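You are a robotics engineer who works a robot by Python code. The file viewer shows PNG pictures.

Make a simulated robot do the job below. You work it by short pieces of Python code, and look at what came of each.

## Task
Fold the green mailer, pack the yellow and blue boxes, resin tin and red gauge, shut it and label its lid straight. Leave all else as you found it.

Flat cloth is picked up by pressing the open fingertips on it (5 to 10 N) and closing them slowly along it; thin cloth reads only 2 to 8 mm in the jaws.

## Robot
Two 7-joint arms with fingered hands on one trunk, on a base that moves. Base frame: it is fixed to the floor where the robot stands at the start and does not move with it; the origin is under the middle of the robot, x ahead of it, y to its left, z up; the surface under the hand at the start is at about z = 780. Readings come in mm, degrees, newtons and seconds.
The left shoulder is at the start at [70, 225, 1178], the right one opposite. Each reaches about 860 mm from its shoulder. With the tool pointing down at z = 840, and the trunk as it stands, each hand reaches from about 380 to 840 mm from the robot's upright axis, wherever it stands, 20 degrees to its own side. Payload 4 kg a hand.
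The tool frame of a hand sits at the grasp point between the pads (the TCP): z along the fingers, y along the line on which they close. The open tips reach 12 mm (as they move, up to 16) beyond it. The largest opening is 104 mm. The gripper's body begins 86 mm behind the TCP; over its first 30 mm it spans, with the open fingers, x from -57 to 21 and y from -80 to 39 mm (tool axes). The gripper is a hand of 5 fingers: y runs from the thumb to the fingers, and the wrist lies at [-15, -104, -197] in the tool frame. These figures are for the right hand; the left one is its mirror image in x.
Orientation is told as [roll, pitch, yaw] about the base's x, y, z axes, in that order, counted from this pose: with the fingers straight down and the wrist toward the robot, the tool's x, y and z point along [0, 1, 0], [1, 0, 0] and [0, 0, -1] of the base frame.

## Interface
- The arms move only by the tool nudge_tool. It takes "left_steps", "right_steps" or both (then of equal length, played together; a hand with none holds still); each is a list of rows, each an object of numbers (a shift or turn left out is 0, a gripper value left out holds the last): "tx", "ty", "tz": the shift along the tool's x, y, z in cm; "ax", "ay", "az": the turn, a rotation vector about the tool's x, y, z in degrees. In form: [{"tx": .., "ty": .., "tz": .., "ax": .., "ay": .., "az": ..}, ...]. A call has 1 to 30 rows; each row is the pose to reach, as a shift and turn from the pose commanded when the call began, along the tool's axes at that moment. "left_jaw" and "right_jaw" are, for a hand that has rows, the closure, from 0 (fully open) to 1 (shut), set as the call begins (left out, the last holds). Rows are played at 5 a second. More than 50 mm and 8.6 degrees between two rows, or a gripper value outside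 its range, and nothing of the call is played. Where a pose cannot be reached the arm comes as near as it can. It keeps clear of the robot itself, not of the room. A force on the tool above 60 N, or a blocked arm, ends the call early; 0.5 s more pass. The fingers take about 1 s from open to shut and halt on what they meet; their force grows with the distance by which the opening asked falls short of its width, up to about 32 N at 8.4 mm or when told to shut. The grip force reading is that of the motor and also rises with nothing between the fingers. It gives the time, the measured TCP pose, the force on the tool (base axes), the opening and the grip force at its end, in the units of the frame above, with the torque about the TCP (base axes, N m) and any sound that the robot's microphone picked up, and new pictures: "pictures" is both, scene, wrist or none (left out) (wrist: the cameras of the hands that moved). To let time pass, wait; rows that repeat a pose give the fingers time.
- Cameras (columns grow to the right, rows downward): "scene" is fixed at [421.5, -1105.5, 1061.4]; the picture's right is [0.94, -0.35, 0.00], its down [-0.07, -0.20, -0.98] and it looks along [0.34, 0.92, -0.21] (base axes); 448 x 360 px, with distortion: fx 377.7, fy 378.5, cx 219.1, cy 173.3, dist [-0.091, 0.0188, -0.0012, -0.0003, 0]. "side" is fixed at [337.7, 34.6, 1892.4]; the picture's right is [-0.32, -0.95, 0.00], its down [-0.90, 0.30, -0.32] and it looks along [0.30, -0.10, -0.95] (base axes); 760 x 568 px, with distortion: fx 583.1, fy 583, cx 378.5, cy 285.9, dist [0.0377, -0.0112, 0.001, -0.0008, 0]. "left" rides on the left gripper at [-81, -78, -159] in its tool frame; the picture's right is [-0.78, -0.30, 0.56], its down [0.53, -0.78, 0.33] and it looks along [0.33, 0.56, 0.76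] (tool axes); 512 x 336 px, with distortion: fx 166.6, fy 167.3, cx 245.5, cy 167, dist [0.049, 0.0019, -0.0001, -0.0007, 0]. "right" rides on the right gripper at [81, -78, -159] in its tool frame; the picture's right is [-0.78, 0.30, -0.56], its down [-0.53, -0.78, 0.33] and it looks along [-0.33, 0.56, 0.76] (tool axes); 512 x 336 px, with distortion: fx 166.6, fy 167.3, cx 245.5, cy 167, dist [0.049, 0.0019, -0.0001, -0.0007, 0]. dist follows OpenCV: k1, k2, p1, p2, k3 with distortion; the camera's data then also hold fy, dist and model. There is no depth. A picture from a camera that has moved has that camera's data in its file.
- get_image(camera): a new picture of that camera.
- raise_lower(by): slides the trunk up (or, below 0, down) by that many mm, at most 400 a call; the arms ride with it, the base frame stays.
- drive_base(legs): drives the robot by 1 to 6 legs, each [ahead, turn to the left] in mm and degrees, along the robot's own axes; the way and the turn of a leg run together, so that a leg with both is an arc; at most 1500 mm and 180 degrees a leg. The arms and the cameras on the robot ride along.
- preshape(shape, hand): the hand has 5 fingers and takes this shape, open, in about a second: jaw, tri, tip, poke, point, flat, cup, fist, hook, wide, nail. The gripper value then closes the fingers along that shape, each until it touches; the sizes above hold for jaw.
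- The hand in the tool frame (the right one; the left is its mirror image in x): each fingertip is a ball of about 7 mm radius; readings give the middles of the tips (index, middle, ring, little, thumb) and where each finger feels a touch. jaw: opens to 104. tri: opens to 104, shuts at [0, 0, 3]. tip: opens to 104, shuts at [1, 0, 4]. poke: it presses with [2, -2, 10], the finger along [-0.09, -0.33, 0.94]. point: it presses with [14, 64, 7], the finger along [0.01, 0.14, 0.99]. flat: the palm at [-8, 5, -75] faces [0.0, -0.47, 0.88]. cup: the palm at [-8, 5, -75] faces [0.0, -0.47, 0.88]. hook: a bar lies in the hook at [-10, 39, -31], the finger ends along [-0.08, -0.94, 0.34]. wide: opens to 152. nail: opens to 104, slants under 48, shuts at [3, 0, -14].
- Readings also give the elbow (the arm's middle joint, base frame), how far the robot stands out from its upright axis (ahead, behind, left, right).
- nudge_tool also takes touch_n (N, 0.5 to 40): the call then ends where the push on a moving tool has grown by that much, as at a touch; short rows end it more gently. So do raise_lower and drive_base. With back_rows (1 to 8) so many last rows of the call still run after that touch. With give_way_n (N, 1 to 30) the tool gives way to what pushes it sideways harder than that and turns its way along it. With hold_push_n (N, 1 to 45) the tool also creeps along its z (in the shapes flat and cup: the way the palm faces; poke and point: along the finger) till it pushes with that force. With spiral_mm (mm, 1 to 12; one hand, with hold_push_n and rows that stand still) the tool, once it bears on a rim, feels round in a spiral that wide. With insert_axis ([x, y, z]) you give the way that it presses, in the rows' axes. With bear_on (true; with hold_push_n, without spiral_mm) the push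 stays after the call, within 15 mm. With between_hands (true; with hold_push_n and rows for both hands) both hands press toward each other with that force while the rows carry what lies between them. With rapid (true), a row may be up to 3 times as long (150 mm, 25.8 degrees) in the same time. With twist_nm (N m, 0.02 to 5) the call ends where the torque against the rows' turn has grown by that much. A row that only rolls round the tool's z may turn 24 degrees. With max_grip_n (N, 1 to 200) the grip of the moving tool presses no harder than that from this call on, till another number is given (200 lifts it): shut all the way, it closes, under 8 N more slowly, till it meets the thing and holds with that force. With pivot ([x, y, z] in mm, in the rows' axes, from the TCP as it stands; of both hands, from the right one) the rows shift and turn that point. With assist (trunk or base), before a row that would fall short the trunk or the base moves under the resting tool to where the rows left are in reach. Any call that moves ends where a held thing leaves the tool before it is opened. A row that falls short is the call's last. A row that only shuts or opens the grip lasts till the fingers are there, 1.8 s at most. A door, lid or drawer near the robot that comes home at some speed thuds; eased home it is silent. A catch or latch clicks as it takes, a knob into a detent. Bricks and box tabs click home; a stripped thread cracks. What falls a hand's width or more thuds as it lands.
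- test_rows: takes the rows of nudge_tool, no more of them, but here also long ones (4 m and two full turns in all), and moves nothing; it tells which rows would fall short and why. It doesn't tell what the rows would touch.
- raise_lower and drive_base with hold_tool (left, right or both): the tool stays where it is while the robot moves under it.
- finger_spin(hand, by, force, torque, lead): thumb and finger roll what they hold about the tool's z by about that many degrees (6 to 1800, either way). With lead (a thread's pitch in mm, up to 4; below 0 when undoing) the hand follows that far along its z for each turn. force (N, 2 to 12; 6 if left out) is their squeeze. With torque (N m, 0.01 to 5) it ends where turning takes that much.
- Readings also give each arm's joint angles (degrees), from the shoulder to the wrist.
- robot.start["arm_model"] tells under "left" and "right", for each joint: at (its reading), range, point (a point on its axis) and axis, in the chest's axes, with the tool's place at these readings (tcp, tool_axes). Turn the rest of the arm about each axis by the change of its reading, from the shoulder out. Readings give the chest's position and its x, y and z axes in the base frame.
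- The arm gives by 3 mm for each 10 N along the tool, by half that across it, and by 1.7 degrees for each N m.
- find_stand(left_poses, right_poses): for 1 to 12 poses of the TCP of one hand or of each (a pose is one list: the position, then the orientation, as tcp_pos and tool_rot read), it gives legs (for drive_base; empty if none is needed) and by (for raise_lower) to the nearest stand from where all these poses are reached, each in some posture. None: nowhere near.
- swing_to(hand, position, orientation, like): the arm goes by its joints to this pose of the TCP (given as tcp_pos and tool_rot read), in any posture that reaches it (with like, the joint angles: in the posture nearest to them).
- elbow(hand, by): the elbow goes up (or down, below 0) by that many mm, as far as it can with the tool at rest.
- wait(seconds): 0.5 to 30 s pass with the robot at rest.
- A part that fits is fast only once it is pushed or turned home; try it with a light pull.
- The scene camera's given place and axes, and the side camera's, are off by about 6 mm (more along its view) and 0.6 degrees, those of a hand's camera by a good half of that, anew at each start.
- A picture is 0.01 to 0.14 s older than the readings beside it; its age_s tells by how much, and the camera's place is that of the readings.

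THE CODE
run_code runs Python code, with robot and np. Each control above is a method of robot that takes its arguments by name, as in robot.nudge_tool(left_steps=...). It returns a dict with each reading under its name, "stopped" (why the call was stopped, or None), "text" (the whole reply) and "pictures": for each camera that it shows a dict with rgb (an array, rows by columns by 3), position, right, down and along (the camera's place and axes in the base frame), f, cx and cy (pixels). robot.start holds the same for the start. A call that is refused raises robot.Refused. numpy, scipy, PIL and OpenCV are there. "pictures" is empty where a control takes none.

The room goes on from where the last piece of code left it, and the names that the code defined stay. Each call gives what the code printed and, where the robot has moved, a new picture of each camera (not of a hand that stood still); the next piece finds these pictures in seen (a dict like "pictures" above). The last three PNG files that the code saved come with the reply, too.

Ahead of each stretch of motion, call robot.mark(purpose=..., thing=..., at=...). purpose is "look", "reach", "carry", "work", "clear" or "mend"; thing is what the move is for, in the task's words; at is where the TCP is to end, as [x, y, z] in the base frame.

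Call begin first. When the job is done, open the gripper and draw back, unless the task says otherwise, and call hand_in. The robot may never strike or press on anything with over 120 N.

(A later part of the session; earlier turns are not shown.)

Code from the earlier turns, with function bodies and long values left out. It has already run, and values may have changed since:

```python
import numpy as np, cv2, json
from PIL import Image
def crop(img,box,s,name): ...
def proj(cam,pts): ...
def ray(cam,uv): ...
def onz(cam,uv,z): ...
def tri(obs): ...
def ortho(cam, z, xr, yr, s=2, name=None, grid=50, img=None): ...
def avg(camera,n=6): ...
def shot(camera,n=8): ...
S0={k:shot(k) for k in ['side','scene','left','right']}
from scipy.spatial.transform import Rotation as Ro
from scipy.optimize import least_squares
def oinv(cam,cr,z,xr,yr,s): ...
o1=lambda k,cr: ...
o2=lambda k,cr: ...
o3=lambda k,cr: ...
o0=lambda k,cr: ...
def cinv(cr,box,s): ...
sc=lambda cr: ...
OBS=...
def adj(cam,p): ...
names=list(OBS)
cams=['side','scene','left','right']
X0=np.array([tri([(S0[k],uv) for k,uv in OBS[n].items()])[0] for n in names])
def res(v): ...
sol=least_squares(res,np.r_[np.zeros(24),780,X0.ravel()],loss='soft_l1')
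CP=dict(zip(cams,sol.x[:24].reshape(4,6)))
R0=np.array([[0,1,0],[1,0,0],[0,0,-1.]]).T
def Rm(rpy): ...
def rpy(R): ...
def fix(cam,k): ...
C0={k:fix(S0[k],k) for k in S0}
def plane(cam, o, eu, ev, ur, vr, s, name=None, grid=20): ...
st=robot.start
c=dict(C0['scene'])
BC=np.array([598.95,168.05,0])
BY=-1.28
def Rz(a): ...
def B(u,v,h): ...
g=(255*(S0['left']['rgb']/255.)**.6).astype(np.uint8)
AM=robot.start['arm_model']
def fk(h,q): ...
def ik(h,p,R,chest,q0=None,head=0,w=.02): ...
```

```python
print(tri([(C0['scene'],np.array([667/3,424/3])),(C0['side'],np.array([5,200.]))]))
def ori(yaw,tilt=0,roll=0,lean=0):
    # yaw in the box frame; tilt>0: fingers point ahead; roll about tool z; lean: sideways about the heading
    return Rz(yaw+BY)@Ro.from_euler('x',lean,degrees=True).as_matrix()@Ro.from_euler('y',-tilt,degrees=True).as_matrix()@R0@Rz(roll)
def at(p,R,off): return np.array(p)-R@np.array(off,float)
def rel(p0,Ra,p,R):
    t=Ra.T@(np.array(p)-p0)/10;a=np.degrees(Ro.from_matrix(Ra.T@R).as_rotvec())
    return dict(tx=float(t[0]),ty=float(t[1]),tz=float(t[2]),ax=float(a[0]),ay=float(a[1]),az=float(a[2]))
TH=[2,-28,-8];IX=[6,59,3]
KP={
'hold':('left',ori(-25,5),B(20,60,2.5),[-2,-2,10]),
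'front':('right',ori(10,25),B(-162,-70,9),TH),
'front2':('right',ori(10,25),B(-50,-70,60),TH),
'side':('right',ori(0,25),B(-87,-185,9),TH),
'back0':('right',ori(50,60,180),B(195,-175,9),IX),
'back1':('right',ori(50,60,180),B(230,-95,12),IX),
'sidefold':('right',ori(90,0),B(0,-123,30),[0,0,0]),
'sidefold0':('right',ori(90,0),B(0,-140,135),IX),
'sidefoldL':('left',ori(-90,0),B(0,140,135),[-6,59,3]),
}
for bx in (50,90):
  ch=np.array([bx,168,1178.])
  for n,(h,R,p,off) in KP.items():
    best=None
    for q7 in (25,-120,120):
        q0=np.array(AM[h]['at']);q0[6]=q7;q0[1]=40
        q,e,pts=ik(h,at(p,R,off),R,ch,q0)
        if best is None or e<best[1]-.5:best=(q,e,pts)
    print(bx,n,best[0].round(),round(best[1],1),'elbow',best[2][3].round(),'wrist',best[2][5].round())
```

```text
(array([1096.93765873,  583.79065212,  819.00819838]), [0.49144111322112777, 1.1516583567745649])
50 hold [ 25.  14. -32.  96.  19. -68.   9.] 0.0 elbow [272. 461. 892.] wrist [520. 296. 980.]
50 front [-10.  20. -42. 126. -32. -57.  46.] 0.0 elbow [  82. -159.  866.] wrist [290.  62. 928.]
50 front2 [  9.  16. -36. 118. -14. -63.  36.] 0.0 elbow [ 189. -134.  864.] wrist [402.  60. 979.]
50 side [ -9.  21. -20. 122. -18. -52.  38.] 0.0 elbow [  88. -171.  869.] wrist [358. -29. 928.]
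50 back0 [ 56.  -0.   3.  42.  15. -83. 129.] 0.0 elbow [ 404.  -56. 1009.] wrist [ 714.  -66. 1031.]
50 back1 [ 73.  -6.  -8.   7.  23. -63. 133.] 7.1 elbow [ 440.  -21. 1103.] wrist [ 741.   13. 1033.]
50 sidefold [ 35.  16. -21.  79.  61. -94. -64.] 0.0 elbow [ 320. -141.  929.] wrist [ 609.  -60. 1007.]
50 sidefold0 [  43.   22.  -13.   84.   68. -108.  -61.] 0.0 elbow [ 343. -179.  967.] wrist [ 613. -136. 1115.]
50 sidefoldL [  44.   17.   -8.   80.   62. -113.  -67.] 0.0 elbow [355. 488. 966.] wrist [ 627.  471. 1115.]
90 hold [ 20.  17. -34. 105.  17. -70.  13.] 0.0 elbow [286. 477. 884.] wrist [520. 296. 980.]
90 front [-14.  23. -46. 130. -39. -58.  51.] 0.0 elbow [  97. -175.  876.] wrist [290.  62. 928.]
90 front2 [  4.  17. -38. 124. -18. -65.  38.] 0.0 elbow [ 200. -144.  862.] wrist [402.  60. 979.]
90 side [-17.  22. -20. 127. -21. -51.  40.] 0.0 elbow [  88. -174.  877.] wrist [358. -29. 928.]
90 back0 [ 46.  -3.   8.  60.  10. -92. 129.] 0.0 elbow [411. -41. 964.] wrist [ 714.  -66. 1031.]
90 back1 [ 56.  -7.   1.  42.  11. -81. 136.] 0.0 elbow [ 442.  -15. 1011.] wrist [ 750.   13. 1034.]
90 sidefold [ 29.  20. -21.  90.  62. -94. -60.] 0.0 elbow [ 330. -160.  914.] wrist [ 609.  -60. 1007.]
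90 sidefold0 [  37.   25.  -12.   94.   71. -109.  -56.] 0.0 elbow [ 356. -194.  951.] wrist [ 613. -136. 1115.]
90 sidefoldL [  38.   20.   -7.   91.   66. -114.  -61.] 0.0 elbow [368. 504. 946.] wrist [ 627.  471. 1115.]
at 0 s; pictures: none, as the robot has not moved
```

```python
from scipy.spatial.transform import Slerp, RotationSpline
from scipy.interpolate import PchipInterpolator
ST=dict(robot.start)
def upd(r):
    for k,v in r.items():
        if k not in('pictures',): ST[k]=v
    return r
def pose(h): return np.array(ST[h+'_tcp_pos'],float),Rm(ST[h+'_tool_rot'])
def toB(p): return Rz(-BY)@(np.array(p,float)-BC-[0,0,780.])
def tips(h):
    p,R=pose(h);return np.array([p+R@np.array(t) for t in ST[h+'_fingertips']])
def show(r,hs=('left','right')):
    print('t',r.get('t'),'stopped:',r.get('stopped'))
    known=('t:','left_','right_','trunk','robot x','stands','chest')
    for l in r['text'].split('\n'):
        if not l.startswith(known) or 'touch' in l: print('  >',l)
    for h in hs:
        print(' ',h,'tcpB',toB(ST[h+'_tcp_pos']).round(1),'rot',ST[h+'_tool_rot'],'F',ST[h+'_force'],'w',ST[h+'_grip_width'],'g',ST[h+'_grasp_force'],'q',np.round(ST[h+'_joint angles']).astype(int).tolist(),'elb',np.round(ST[h+'_elbow']).astype(int).tolist())
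        t=tips(h);print('     indexB',toB(t[0]).round(1),'thumbB',toB(t[4]).round(1))
robot.mark(purpose='reach',thing='green mailer',at=[577,323,954])
r=upd(robot.drive_base(legs=[[0,64],[188,0],[0,-65]]))
print(r['text'])
```

```text
t: 7.3
left_tcp_pos: [573.0, 327.7, 953.3]
left_tool_rot: [0.0, -0.1, 0.1]
left_force: [0.0, 0.0, -0.6]
left_wrist_torque: [0.02, 0.01, -0.02]
left_grip_width: 103.4
left_grasp_force: 0.2
left_shape: jaw
left_fingertips: [[-5.7, 57.8, 3.4], [10.5, 58.7, 2.9], [28.5, 59.4, 0.2], [42.5, 57.1, -18.7], [0.5, -59.8, 1.4]]
left_joint angles: [27.5, 8.6, -16.4, 126.9, 5.9, -115.1, 20.2]
left_elbow: [321.4, 437.2, 897.2]
right_tcp_pos: [561.9, -115.5, 945.8]
right_tool_rot: [0.0, 0.0, 0.1]
right_force: [0.1, 0.3, 0.2]
right_wrist_torque: [0.04, -0.02, -0.02]
right_grip_width: 103.6
right_grasp_force: 0.1
right_shape: jaw
right_fingertips: [[6.7, 57.6, 3.1], [-11.0, 59.2, 3.3], [-28.5, 59.2, -0.6], [-43.4, 57.2, -18.9], [0.3, -58.8, 1.7]]
right_joint angles: [19.6, 37.3, -4.3, 128.1, 34.4, -101.5, 25.4]
right_elbow: [258.8, -251.5, 933.3]
trunk travel left (down, up): [-673.0, 267.0]
robot x, y, heading: [84.0, 169.6, 0.1]
stands out: [567.0, 270.0, 330.0, 500.0]
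chest position: [81.6, 171.5, 1178.1]
chest axes: [[1.0, 0.0005, -0.0002], [-0.0005, 1.0, -0.0003], [0.0002, 0.0003, 1.0]]
at 7 s; pictures: scene, right, left, side
```

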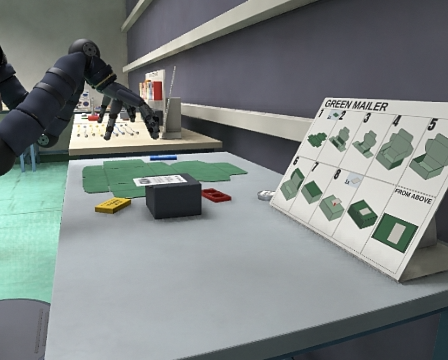

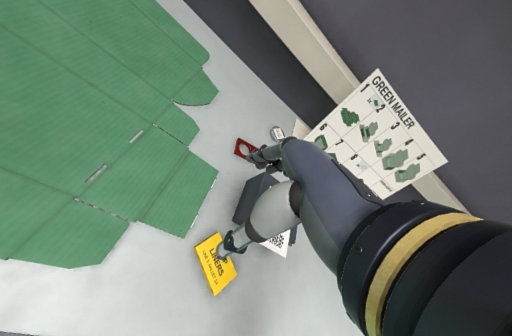

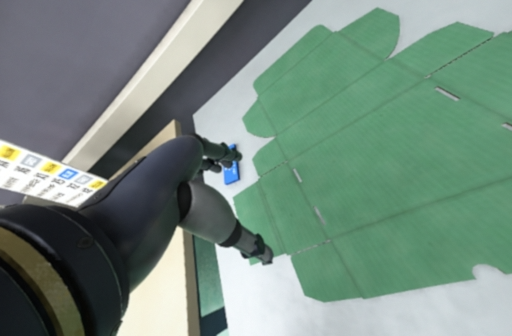

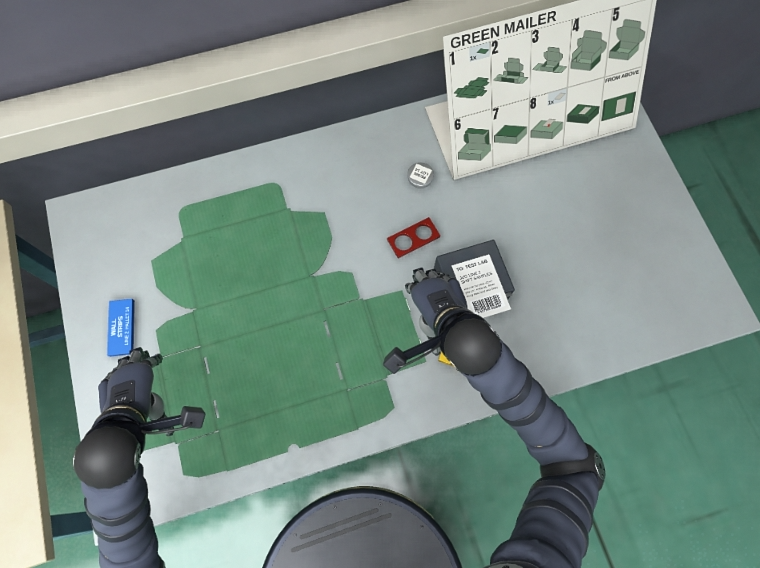

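```python
def rotm(o,ax,a):
    R=Ro.from_rotvec(np.array(ax,float)*np.radians(a)).as_matrix();T=np.eye(4);T[:3,:3]=R;T[:3,3]=np.array(o)-R@np.array(o);return T
ANG=dict(F=0,K=0,L=0,T=0,eFR=0,eFL=0,eKR=0,eKL=0,sR=0,sL=0,aR=0,aL=0,bR=0,bL=0,wR=0,wL=0)
HZ=1.25
def panels(A=None,hz=2.5):
    A={**ANG,**(A or {})};P={}
    def add(n,T,poly): P[n]=(np.c_[np.array(poly,float),np.full(len(poly),hz),np.ones(len(poly))]@T.T)[:,:3]
    I=np.eye(4);add('base',I,[(-81,-126),(81,-126),(81,126),(-81,126)])
    F=rotm((-81,0,HZ),(0,1,0),A['F']);add('F',F,[(-81,-123.5),(-81,123.5),(-158,123.5),(-158,-123.5)])
    K=rotm((81,0,HZ),(0,-1,0),A['K']);add('K',K,[(81,-123.5),(81,123.5),(159,123.5),(159,-123.5)])
    L=K@rotm((159,0,HZ),(0,-1,0),A['L']);add('L',L,[(159,-115),(159,115),(318,115),(318,-115)])
    T=L@rotm((318,0,HZ),(0,-1,0),A['T']);add('T',T,[(318,-110),(318,110),(370,110),(383,105),(389,92),(389,-92),(383,-105),(370,-110)])
    for s,n in((-1,'R'),(1,'L')):
        add('eF'+n,F@rotm((0,s*123.5,HZ),(s,0,0),A['eF'+n]),[(-84,s*123.5),(-84,s*196),(-88,s*200),(-141,s*200),(-152,s*175),(-156,s*123.5)])
        add('eK'+n,K@rotm((0,s*123.5,HZ),(s,0,0),A['eK'+n]),[(85,s*123.5),(85,s*196),(89,s*200),(141,s*200),(153,s*175),(157,s*123.5)])
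        S=rotm((0,s*126,HZ),(s,0,0),A['s'+n]);add('s'+n,S,[(-82.5,s*126),(-82.5,s*203.5),(82.5,s*203.5),(82.5,s*126)])
        a=S@rotm((0,s*203.5,HZ),(s,0,0),A['a'+n]);add('a'+n,a,[(-79,s*203.5),(-79,s*209.5),(79,s*209.5),(79,s*203.5)])
        b=a@rotm((0,s*209.5,HZ),(s,0,0),A['b'+n]);add('b'+n,b,[(-79,s*209.5),(-75.5,s*285),(75.5,s*285),(79,s*209.5)])
        add('w'+n,L@rotm((0,s*115,HZ),(s,0,0),A['w'+n]),[(161,s*115),(167,s*137),(183,s*157),(205,s*172),(230,s*183),(288,s*183),(311,s*115)])
    return P
def BW(q): return np.array([B(*x) for x in np.atleast_2d(q)])
def overlay(cam,name=None,s=2,A=None,box=None,pts=None,only=None,gam=.8,hz=2.5):
    im=(255*(cam['rgb']/255.)**gam).astype(np.uint8)
    x0,y0,x1,y1=box or (0,0,im.shape[1],im.shape[0])
    im=cv2.resize(np.ascontiguousarray(im[y0:y1,x0:x1]),None,fx=s,fy=s,interpolation=cv2.INTER_CUBIC)
    f=lambda uv:((uv-[x0,y0]+.5)*s-.5)
    for n,poly in panels(A,hz).items():
        if only is not None and n not in only: continue
        W=BW(poly)
        for a,b in zip(W,np.roll(W,-1,0)):
            k=max(2,int(np.linalg.norm(b-a)/4));q=a+np.linspace(0,1,k)[:,None]*(b-a)
            d=q-cam['position'];ok=(d@cam['along'])>.4*np.linalg.norm(d,axis=1)
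            for u in f(proj(cam,q))[ok]: cv2.circle(im,(int(round(u[0])),int(round(u[1]))),1,(255,0,0),-1)
    if pts is not None:
        for u in f(proj(cam,pts)): cv2.drawMarker(im,(int(round(u[0])),int(round(u[1]))),(255,255,0),cv2.MARKER_CROSS,9,1)
    if name: Image.fromarray(im).save(name)
    return im
def cam(k,n=4): return fix(shot(k,n),k)
S1={k:shot(k,6) for k in('left','right','side')}
overlay(fix(S1['left'],'left'),'a.png',3,pts=tips('left'))
overlay(fix(S1['right'],'right'),'b.png',3,pts=tips('right'))
robot.mark(purpose='reach',thing='green mailer',at=list(B(20,60,13)))
upd(robot.preshape(shape='poke',hand='left'))
r=upd(robot.preshape(shape='nail',hand='right'))
print(r['text'])
```

```text
t: 9.8
left_tcp_pos: [572.8, 327.7, 953.4]
left_tool_rot: [0.0, -0.1, 0.2]
left_force: [0.5, 0.1, -0.1]
left_wrist_torque: [-0.01, 0.06, -0.01]
left_grip_width: 0.0
left_grasp_force: 0.0
left_shape: poke
left_fingertips: [[-2.4, 0.8, 2.5], [9.4, -3.3, -47.0], [24.9, -6.7, -56.1], [38.1, -9.7, -60.9], [-7.1, -2.5, -40.9]]
left_joint angles: [27.5, 8.6, -16.4, 126.9, 5.9, -115.1, 20.2]
left_elbow: [321.4, 437.2, 897.2]
right_tcp_pos: [561.9, -115.6, 945.8]
right_tool_rot: [0.0, 0.0, 0.1]
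right_force: [0.1, -0.3, -0.7]
right_wrist_torque: [-0.03, -0.02, 0.01]
right_grip_width: 103.1
right_grasp_force: 0.0
right_shape: nail
right_fingertips: [[-0.4, 58.3, 3.2], [-9.4, -4.0, -45.8], [-24.9, -6.8, -52.0], [-37.3, -9.1, -55.5], [0.3, -58.8, 1.7]]
right_joint angles: [19.6, 37.3, -4.3, 128.1, 34.4, -101.5, 25.4]
right_elbow: [258.8, -251.5, 933.3]
trunk travel left (down, up): [-673.0, 267.0]
robot x, y, heading: [84.0, 169.6, 0.2]
stands out: [546.0, 270.0, 330.0, 501.0]
chest position: [81.5, 171.1, 1178.1]
chest axes: [[1.0, 0.0014, -0.0001], [-0.0014, 1.0, 0.0001], [0.0001, -0.0001, 1.0]]
at 10 s; pictures: scene, left, side, a.png, b.png
```

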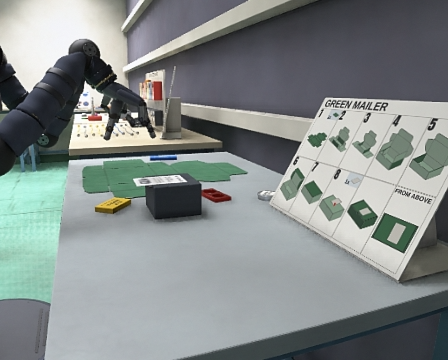

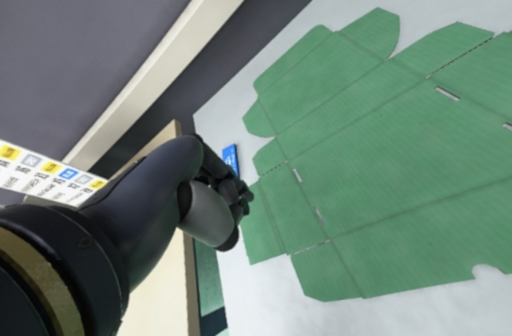

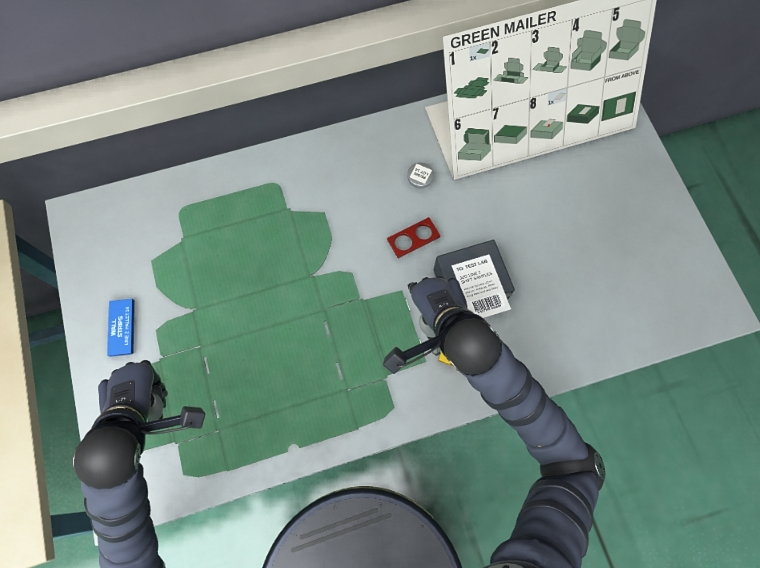

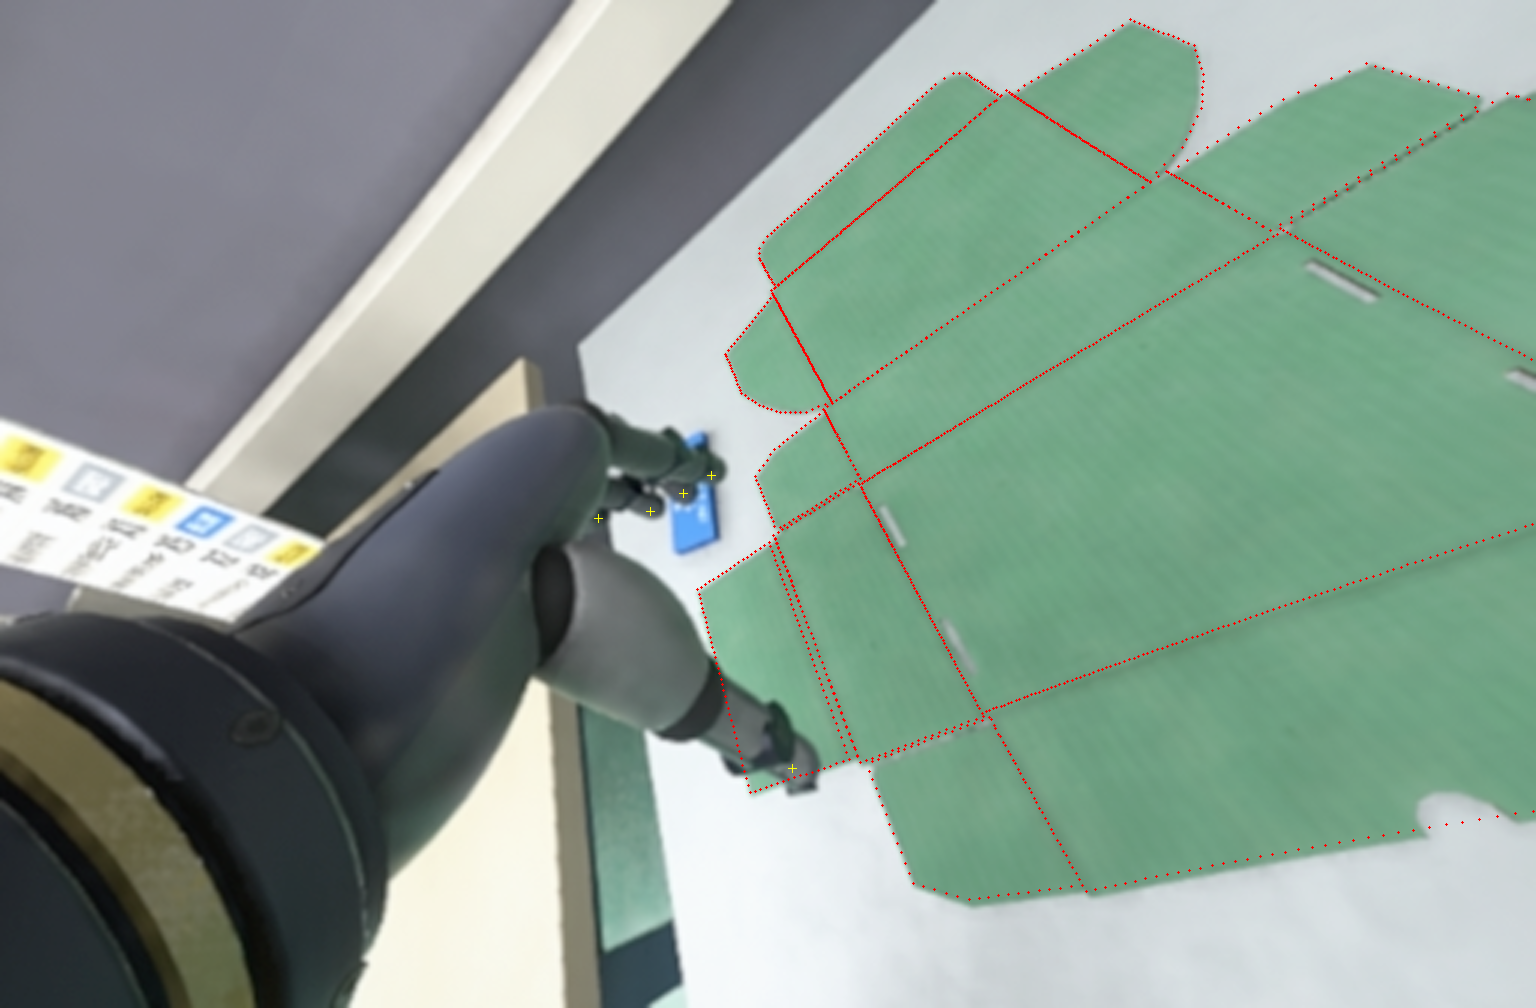

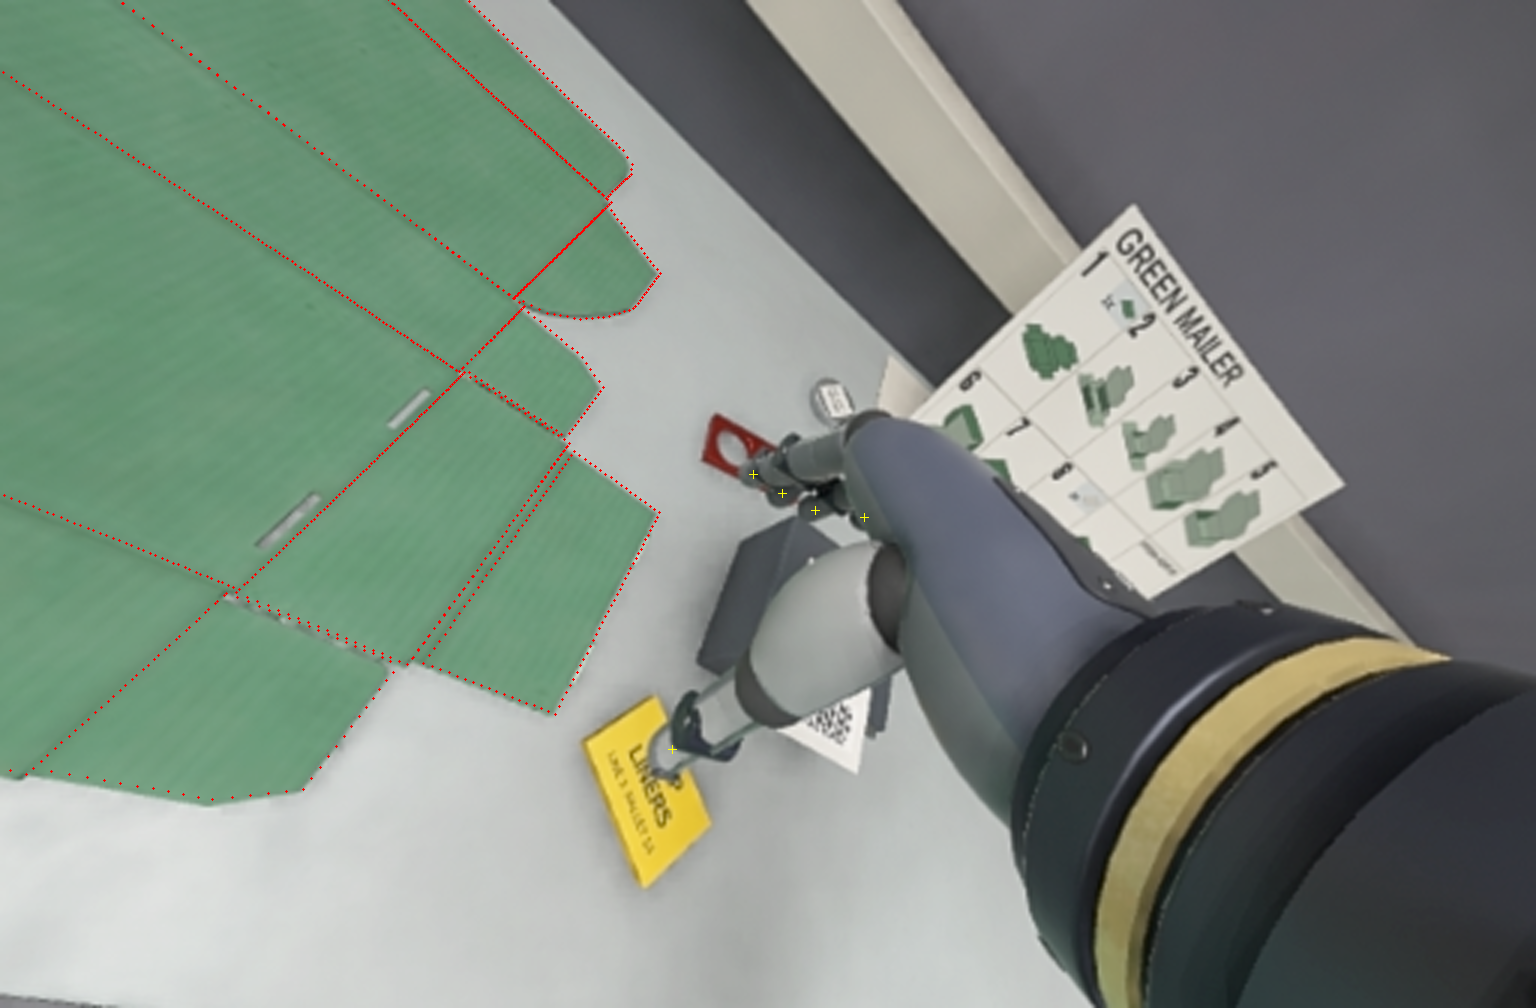

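```python
def dense(p0,Ra,W,n=400):
    Ps=[np.array(p0,float)]+[np.array(w[0],float) for w in W];Rs=[Ra]+[w[1] for w in W]
    d=[max(np.linalg.norm(Ps[i+1]-Ps[i]),5*np.degrees(Ro.from_matrix(Rs[i].T@Rs[i+1]).magnitude()),1e-2) for i in range(len(W))]
    s=np.r_[0,np.cumsum(d)]
    fp=PchipInterpolator(s,np.array(Ps));sl=Slerp(s,Ro.from_matrix(np.array(Rs)))
    return s,fp,sl
def plan(p0,Ra,W,step=35,n=None,ease=True):
    s,fp,sl=dense(p0,Ra,W)
    ss=np.linspace(0,s[-1],600);pp=fp(ss);rr=sl(ss)
    dl=np.maximum(np.linalg.norm(np.diff(pp,axis=0),axis=1),np.degrees((rr[:-1].inv()*rr[1:]).magnitude())*step/min(7.6,max(step/4.,3)))
    L=np.r_[0,np.cumsum(dl+1e-9)]
    need=int(np.ceil(L[-1]/step+(1 if ease else 0)));need=max(need,1)
    n=n or need
    w=np.ones(n)
    if ease and n>2: w[0]=w[-1]=.5
    t=np.cumsum(w)/w.sum()*L[-1]
    sq=np.clip(np.interp(t,L,ss),0,s[-1])
    return [(fp(x),sl(x).as_matrix()) for x in sq]
def segd(a,b,c,d):
    t=np.linspace(0,1,12)[:,None];A=a+t*(b-a);C=c+t*(d-c)
    return np.linalg.norm(A[:,None]-C[None],axis=2).min()
def caps(h,p,R,ft=None):
    m=np.array([1 if h=='right' else -1,1,1.]);ft=np.array(ST[h+'_fingertips'] if ft is None else ft)*m
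    c={'wrist':((-15,-104,-197),(-15,-104,-197),40),'cuff':((-15,-90,-178),(-15,-62,-141),36),'palm1':((-38,-35,-113),(-44,22,-82),15),'palm2':((2,-40,-115),(8,22,-82),16),
       'cam':((84,-84,-167),(84,-84,-167),25),'arm':((-15,-80,-165),(84,-84,-167),10),'thumb0':((8,-26,-93),(6,-40,-50),15),'thumb':((6,-40,-50),ft[4],9)}
    for i,x in enumerate((13,-8,-28,-47)):
        mcp=np.array([x,22,-78.]);tp=ft[i];dv=tp-mcp;l=np.linalg.norm(dv);Lf=(90,95,90,75)[i]
        nrm=np.array([0,dv[2],-dv[1]])/max(1e-6,np.hypot(dv[1],dv[2]));k=mcp+dv/2+nrm*np.sqrt(max(0,(Lf*.47)**2-l*l/4))
        c['f%da'%i]=(mcp,k,10);c['f%db'%i]=(k,tp,8)
    return {k:(p+R@(np.array(a)*m),p+R@(np.array(b)*m),r) for k,(a,b,r) in c.items()}
def gap(pl,pr):
    a=caps('left',*pl);b=caps('right',*pr)
    return min((round(float(segd(x[0],x[1],y[0],y[1])-x[2]-y[2]),1),i,j) for i,x in a.items() for j,y in b.items())
def mk(left=None,right=None,step=35,ease=True,hold=0,raw=False):
    W=dict(left=left,right=right);W={h:w for h,w in W.items() if w is not None}
    if raw: PL=W
    else:
        n=max(len(plan(*pose(h),w,step,None,ease)) for h,w in W.items())
        PL={h:plan(*pose(h),w,step,n,ease) for h,w in W.items()}
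    PL={h:list(v)+[v[-1]]*hold for h,v in PL.items()}
    return PL,{h+'_steps':[rel(*pose(h),p,R) for p,R in v] for h,v in PL.items()}
def check(left=None,right=None,**k):
    PL,rows=mk(left,right,**k);n=len(next(iter(PL.values())))
    g=min(gap(PL['left'][i] if 'left' in PL else pose('left'),PL['right'][i] if 'right' in PL else pose('right')) for i in range(n))
    print('rows',n,'hand gap',g)
    if n<=30: print(robot.test_rows(**rows)['text'])
    return PL
def go(left=None,right=None,step=35,ease=True,hold=0,raw=False,quiet=False,**kw):
    PL,rows=mk(left,right,step,ease,hold,raw);n=len(next(iter(PL.values())))
    assert n<=30,n
    r=upd(robot.nudge_tool(**rows,**kw))
    if not quiet: show(r,tuple(PL))
    return r
PK={'left':[-2,-2,10],'right':[2,-2,10]}
RLh=ori(-25,5);RRf=ori(8,28)
Lw=[(at(B(15,90,80),RLh,PK['left']),RLh),(at(B(20,60,14),RLh,PK['left']),RLh)]
Rw=[(at(B(-140,-130,110),ori(5,18),TH),ori(5,18)),(at(B(-178,-70,30),RRf,TH),RRf)]
check(Lw,Rw)
```

```text
rows 10 hand gap (87.9, 'cam', 'palm2')
right hand would fall short: row 5, 6, 7, 8 (row 5: joint 4 at its end (1 is at the shoulder); short by 20.0 mm and 2.0 degrees; another posture of the arm reaches the last pose; with assist the robot looks for a place from which the rows are in reach)
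left fingertips at the last pose, as now bent (base frame): [[621.0, 226.0, 802.0], [618.0, 240.0, 851.0], [622.0, 256.0, 860.0], [626.0, 268.0, 865.0], [613.0, 225.0, 845.0]]
right fingertips at the last pose, as now bent (base frame): [[500.0, 110.0, 841.0], [424.0, 92.0, 854.0], [419.0, 75.0, 858.0], [418.0, 63.0, 861.0], [397.0, 98.0, 787.0]]
at 10 s; pictures: scene, side
```

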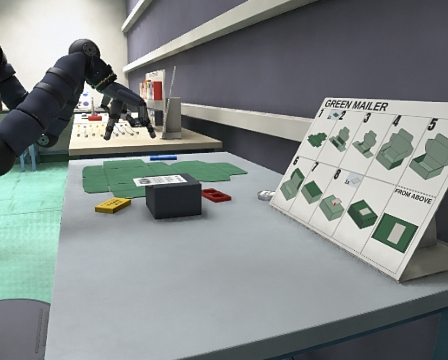

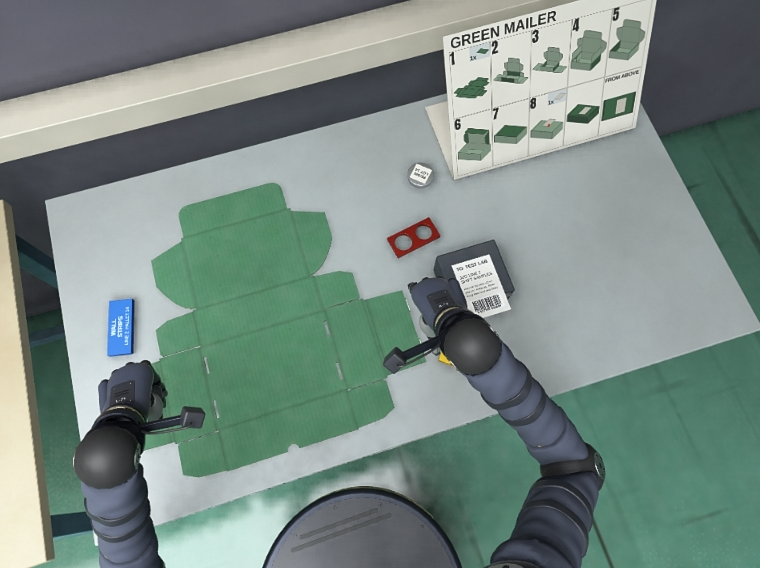

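```python
Rw=[(at(B(-95,-170,75),ori(4,12),TH),ori(4,12)),(at(B(-174,-70,30),RRf,TH),RRf)]
PL,rows=mk(Lw,Rw);t=robot.test_rows(**rows);print(t.keys());print(t['text'])
```

```text
dict_keys(['stopped', 'text', 'every row is in reach', 'left fingertips at the last pose, as now bent (base frame)', 'right fingertips at the last pose, as now bent (base frame)', 'pictures'])
every row is in reach
left fingertips at the last pose, as now bent (base frame): [[621.0, 226.0, 802.0], [618.0, 240.0, 851.0], [622.0, 256.0, 860.0], [626.0, 268.0, 865.0], [613.0, 225.0, 845.0]]
right fingertips at the last pose, as now bent (base frame): [[504.0, 110.0, 841.0], [428.0, 92.0, 854.0], [423.0, 75.0, 858.0], [422.0, 63.0, 861.0], [401.0, 98.0, 787.0]]
at 10 s; pictures: scene, side
```

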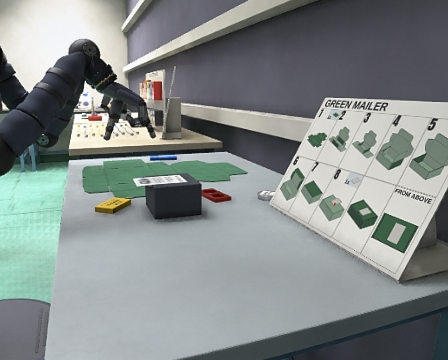

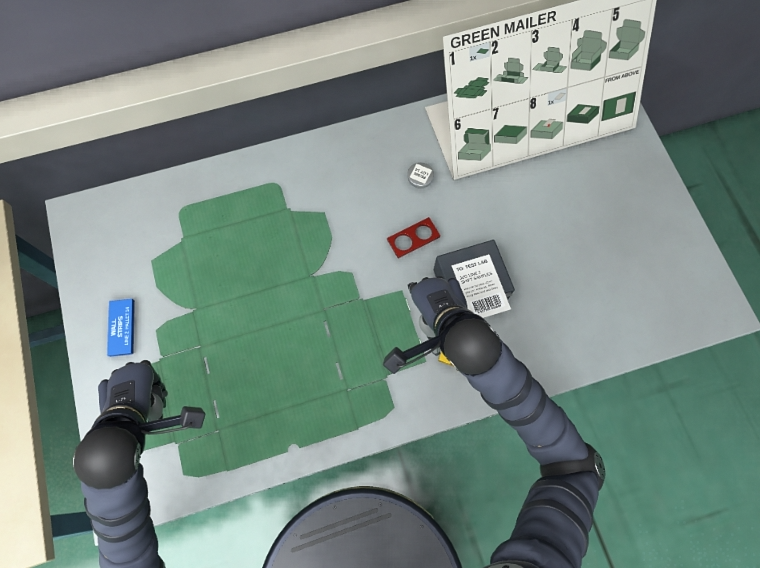

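```python
RLh=ori(-30,10)
Lw=[(at(B(30,90,80),RLh,PK['left']),RLh),(at(B(40,60,9),RLh,PK['left']),RLh)]
robot.mark(purpose='reach',thing='green mailer',at=list(Rw[-1][0]))
go(Lw,Rw,right_jaw=0.6)
print(ST['right_fingertips'])
robot.mark(purpose='work',thing='green mailer',at=list(at(B(40,60,2),RLh,PK['left'])))
r=upd(robot.nudge_tool(left_steps=[{}]*4,hold_push_n=12,bear_on=True));show(r)
cr=cam('right',6);overlay(cr,'a.png',5,box=(120,100,380,310),pts=tips('right'))
cs=cam('scene');crop((255*(cs['rgb']/255.)**.6).astype(np.uint8),(20,90,200,220),7,'b.png')
```

```text
t 12.4 stopped: None
  > left joints allow a turn about the tool's z of: [190.0, -50.0]
  > right joints allow a turn about the tool's z of: [40.0, -320.0]
  left tcpB [40.7 60.2 18.9] rot [0.2, -9.9, -31.3] F [-0.2, -0.3, 0.0] w 0.0 g 0.0 q [20, 13, -28, 101, 22, -65, 1] elb [280, 463, 878]
     indexB [39.8 56.8 16.3] thumbB [28.9 59.9 58.8]
  right tcpB [-148.1  -66.9   36.5] rot [0.1, -28.2, 6.4] F [0.1, 0.7, -0.2] w 41.0 g 0.1 q [-21, 18, -41, 133, -44, -55, 46] elb [47, -146, 878]
     indexB [-129.6  -62.9   62.3] thumbB [-180.2  -70.4   36. ]
[[1.5, 28.8, -13.8], [-9.2, -3.8, -46.8], [-24.6, -7.3, -55.1], [-35.8, -7.3, -62.2], [0.8, -28.7, -14.8]]
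t 13.5 stopped: None
  > left_touch: [[-5.1, 4.5, 10.9], -, -, -, -]
  > left joints allow a turn about the tool's z of: [190.0, -40.0]
  left tcpB [39.9 62.4 13.3] rot [0.0, -10.7, -31.6] F [-0.8, -1.4, 12.4] w 0.0 g 0.1 q [19, 14, -28, 100, 22, -62, 0] elb [273, 465, 879]
     indexB [39.5 60.7 10.4] thumbB [27.6 62.6 53.1]
  right tcpB [-147.5  -69.4   36.9] rot [0.1, -28.2, 6.4] F [-1.0, 0.6, 0.7] w 41.0 g 0.0 q [-21, 18, -41, 133, -44, -55, 46] elb [50, -147, 876]
     indexB [-129.   -65.4   62.7] thumbB [-179.6  -72.9   36.4]
at 13 s; pictures: scene, right, left, side, a.png, b.png
```

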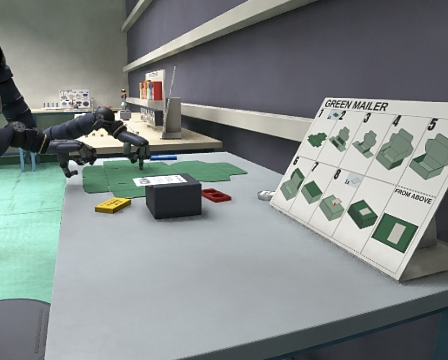

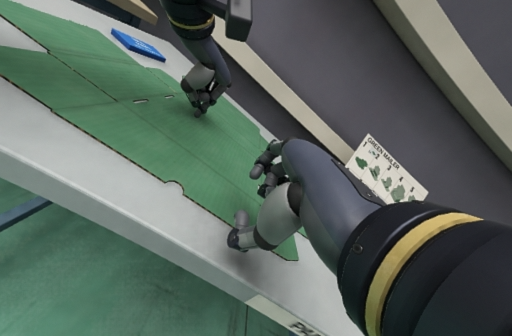

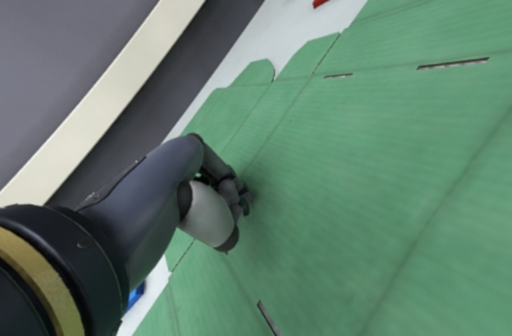

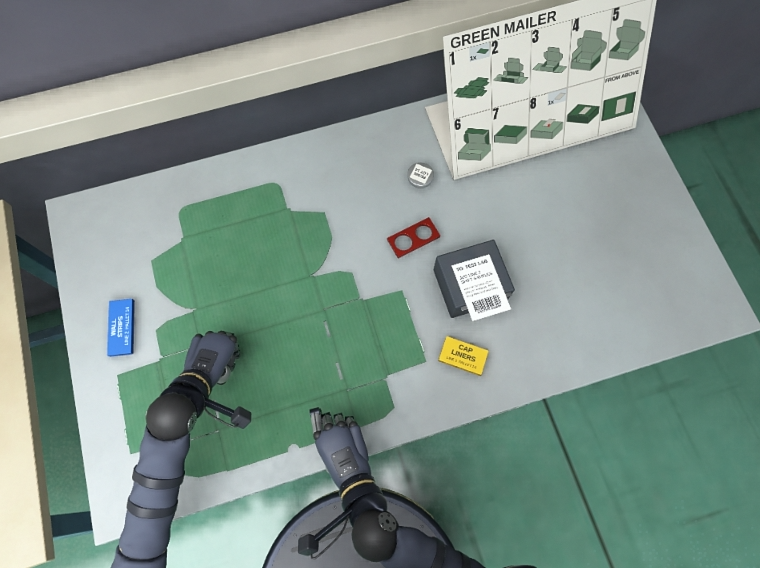

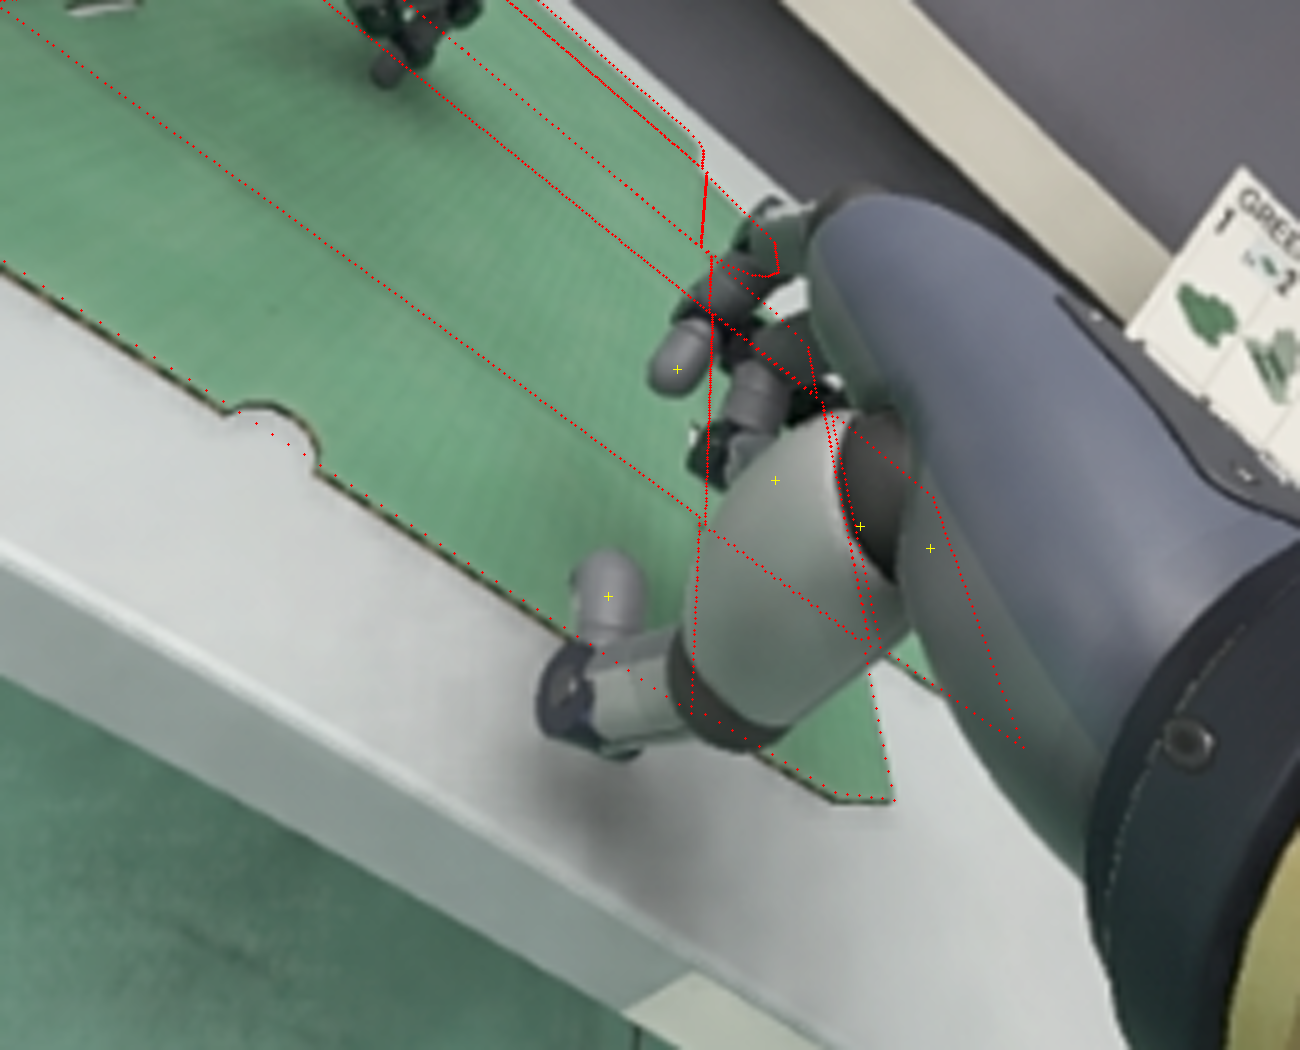

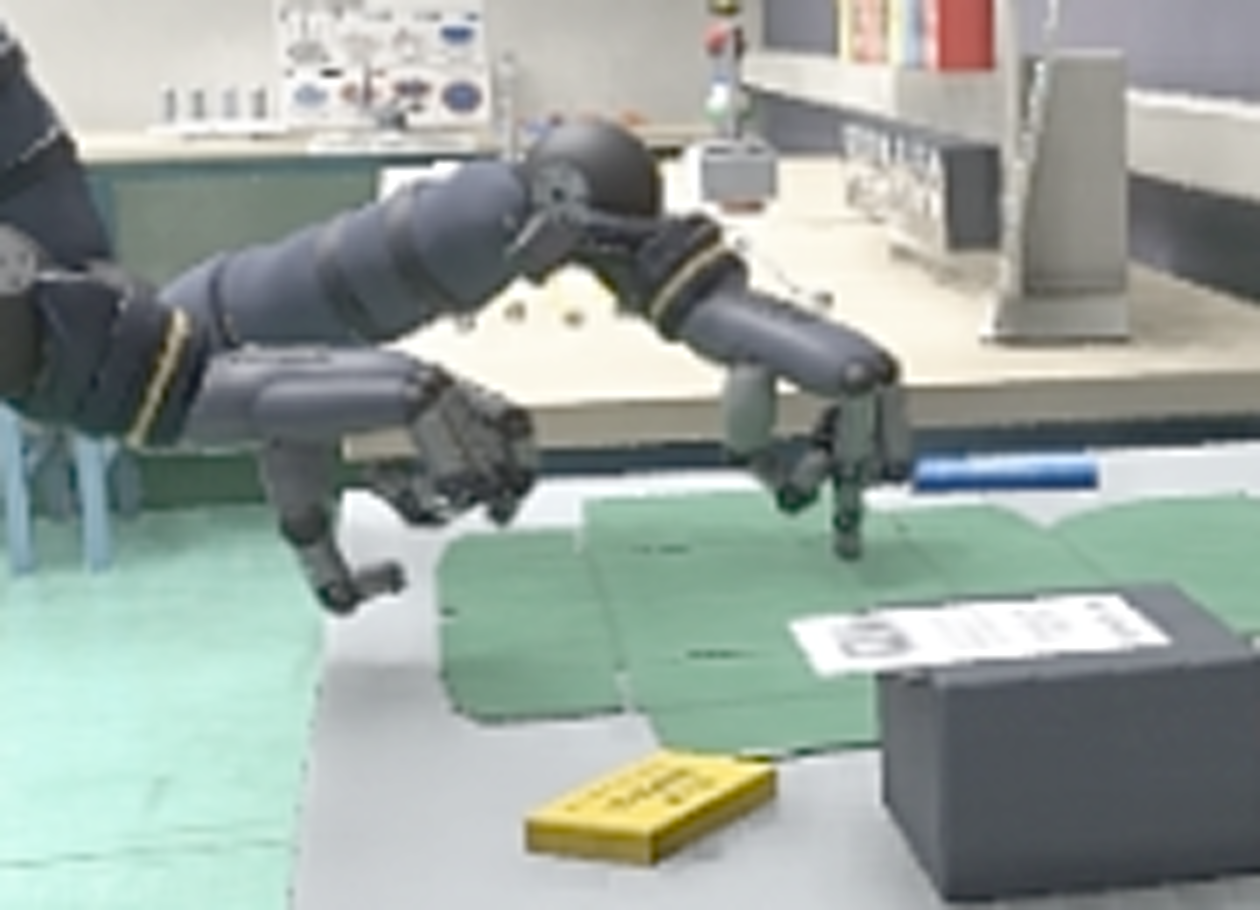

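```python
p,R=pose('right');c=dict(cs);c['rgb']=(255*(c['rgb']/255.)**.6).astype(np.uint8)
plane(c,p,R[:,1],-R[:,2],(-90,80),(-20,120),6,'a.png',grid=10)
plane(cr,p,R[:,1],-R[:,2],(-90,80),(-20,120),6,'b.png',grid=10)
p,R=pose('left');plane(c,p,R[:,1],-R[:,2],(-110,80),(-20,140),5,'c.png',grid=10)
```

```text
at 13 s; pictures: a.png, b.png, c.png
```

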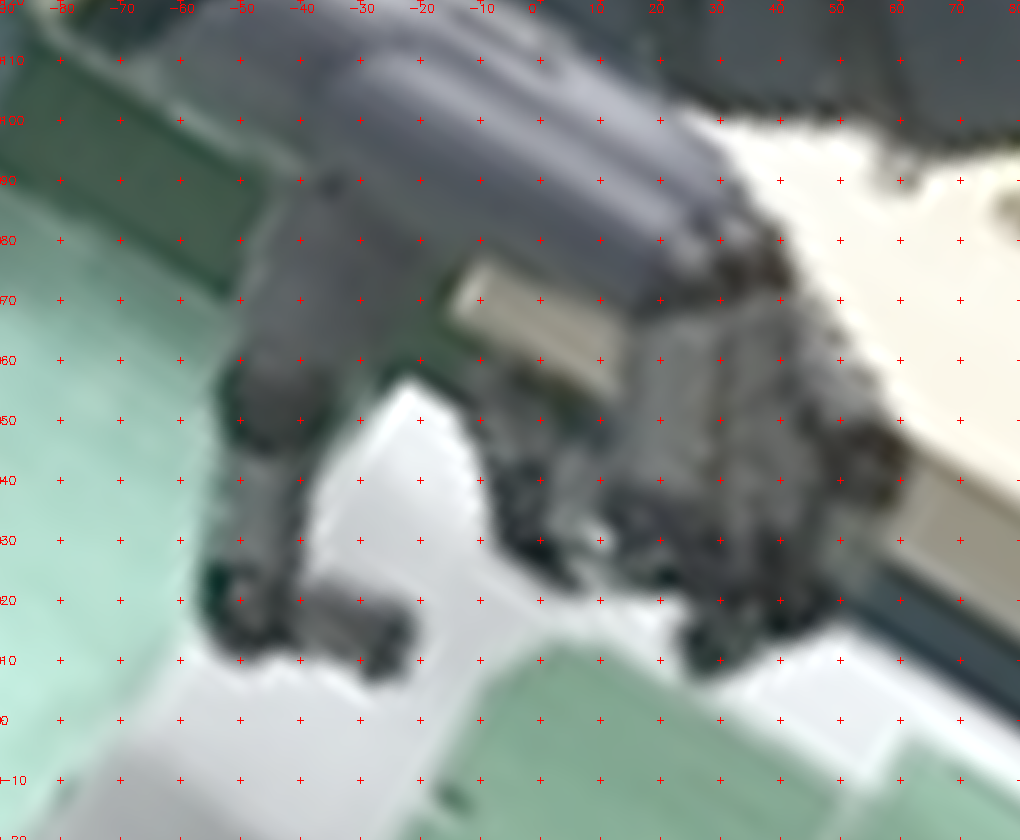

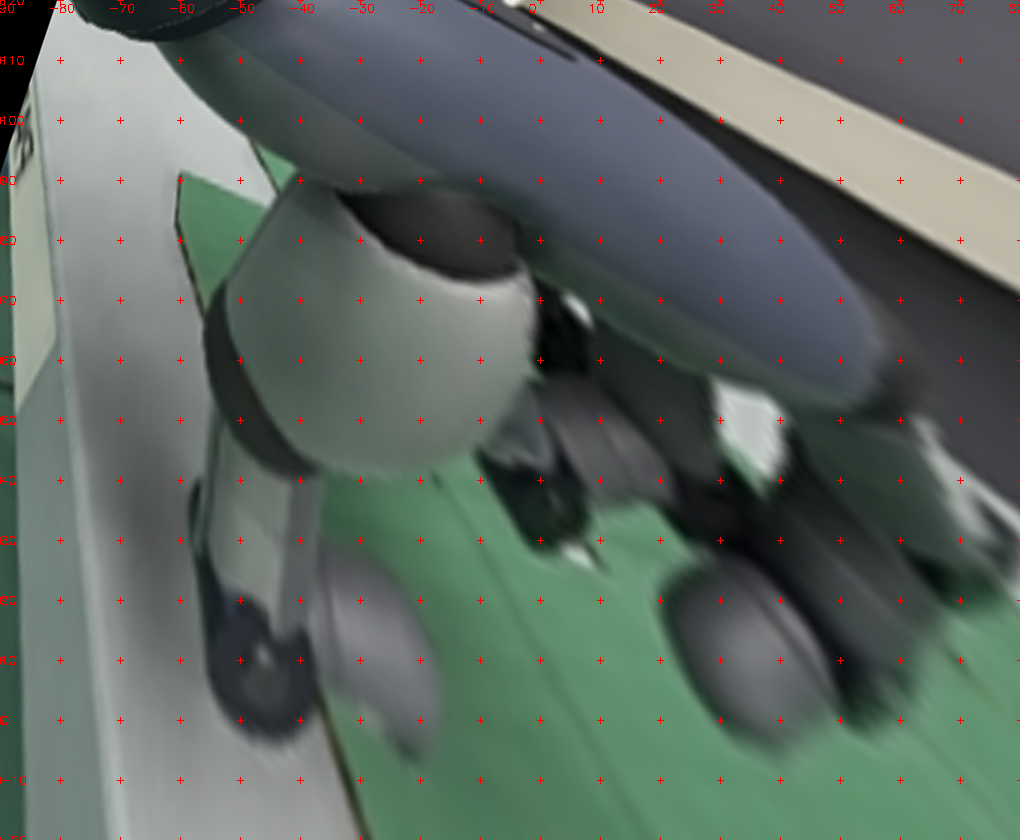

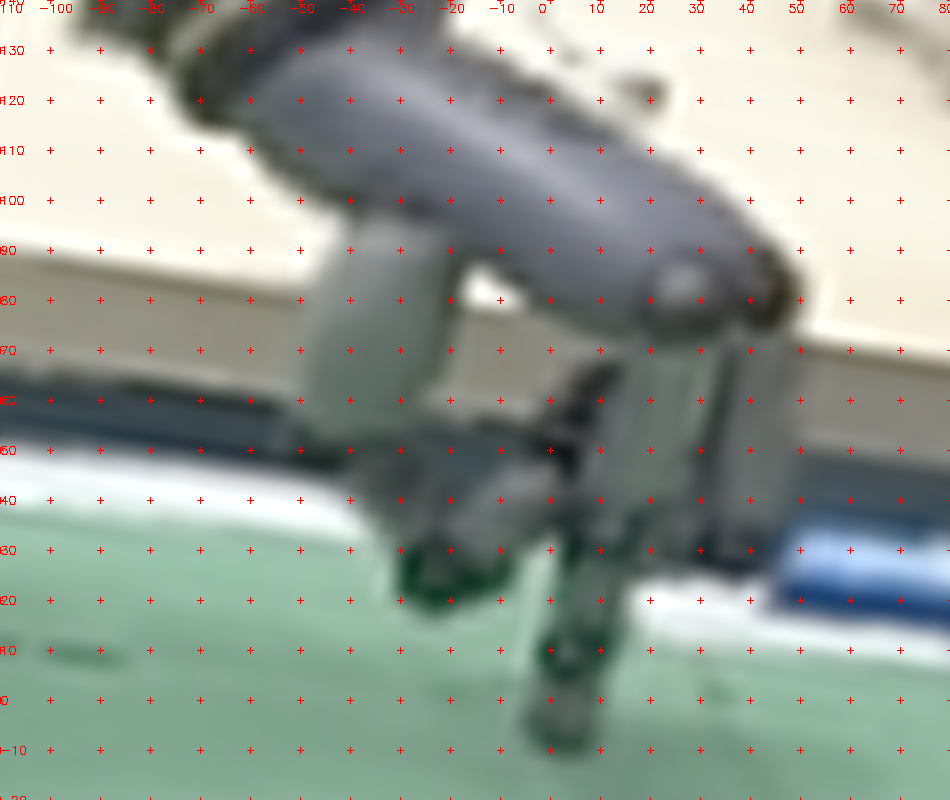

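```python
robot.mark(purpose='reach',thing='green mailer front wall',at=list(at(B(-172,-70,19),RRf,[1,-39,-5])))
go(right=[(at(B(-173,-70,20),RRf,[1,-39,-5]),RRf)],step=8,right_jaw=0.37,hold=1)
print(ST['right_fingertips'])
cr=cam('right',6);cs=cam('scene');p,R=pose('right');c=dict(cs);c['rgb']=(255*(c['rgb']/255.)**.6).astype(np.uint8)
plane(c,p,R[:,1],-R[:,2],(-90,80),(-30,90),6,'a.png',grid=10)
overlay(cr,'b.png',9,box=(200,190,310,280),pts=tips('right'))
```

```text
t 15.2 stopped: None
  > left_touch: [[-5.2, 4.2, 10.9], -, -, -, -]
  > right joints allow a turn about the tool's z of: [40.0, -320.0]
  right tcpB [-135.4  -65.5   33.3] rot [-0.1, -27.6, 7.2] F [-0.4, -0.5, -0.4] w 65.4 g 0.1 q [-19, 18, -41, 132, -41, -55, 45] elb [64, -143, 871]
     indexB [-101.4  -61.3   52.1] thumbB [-172.2  -70.5   15.4]
[[-0.9, 39.1, -0.8], [-9.2, -3.8, -46.8], [-24.6, -7.3, -55.1], [-35.8, -7.3, -62.2], [0.5, -41.2, -1.3]]
at 15 s; pictures: scene, right, side, a.png, b.png
```

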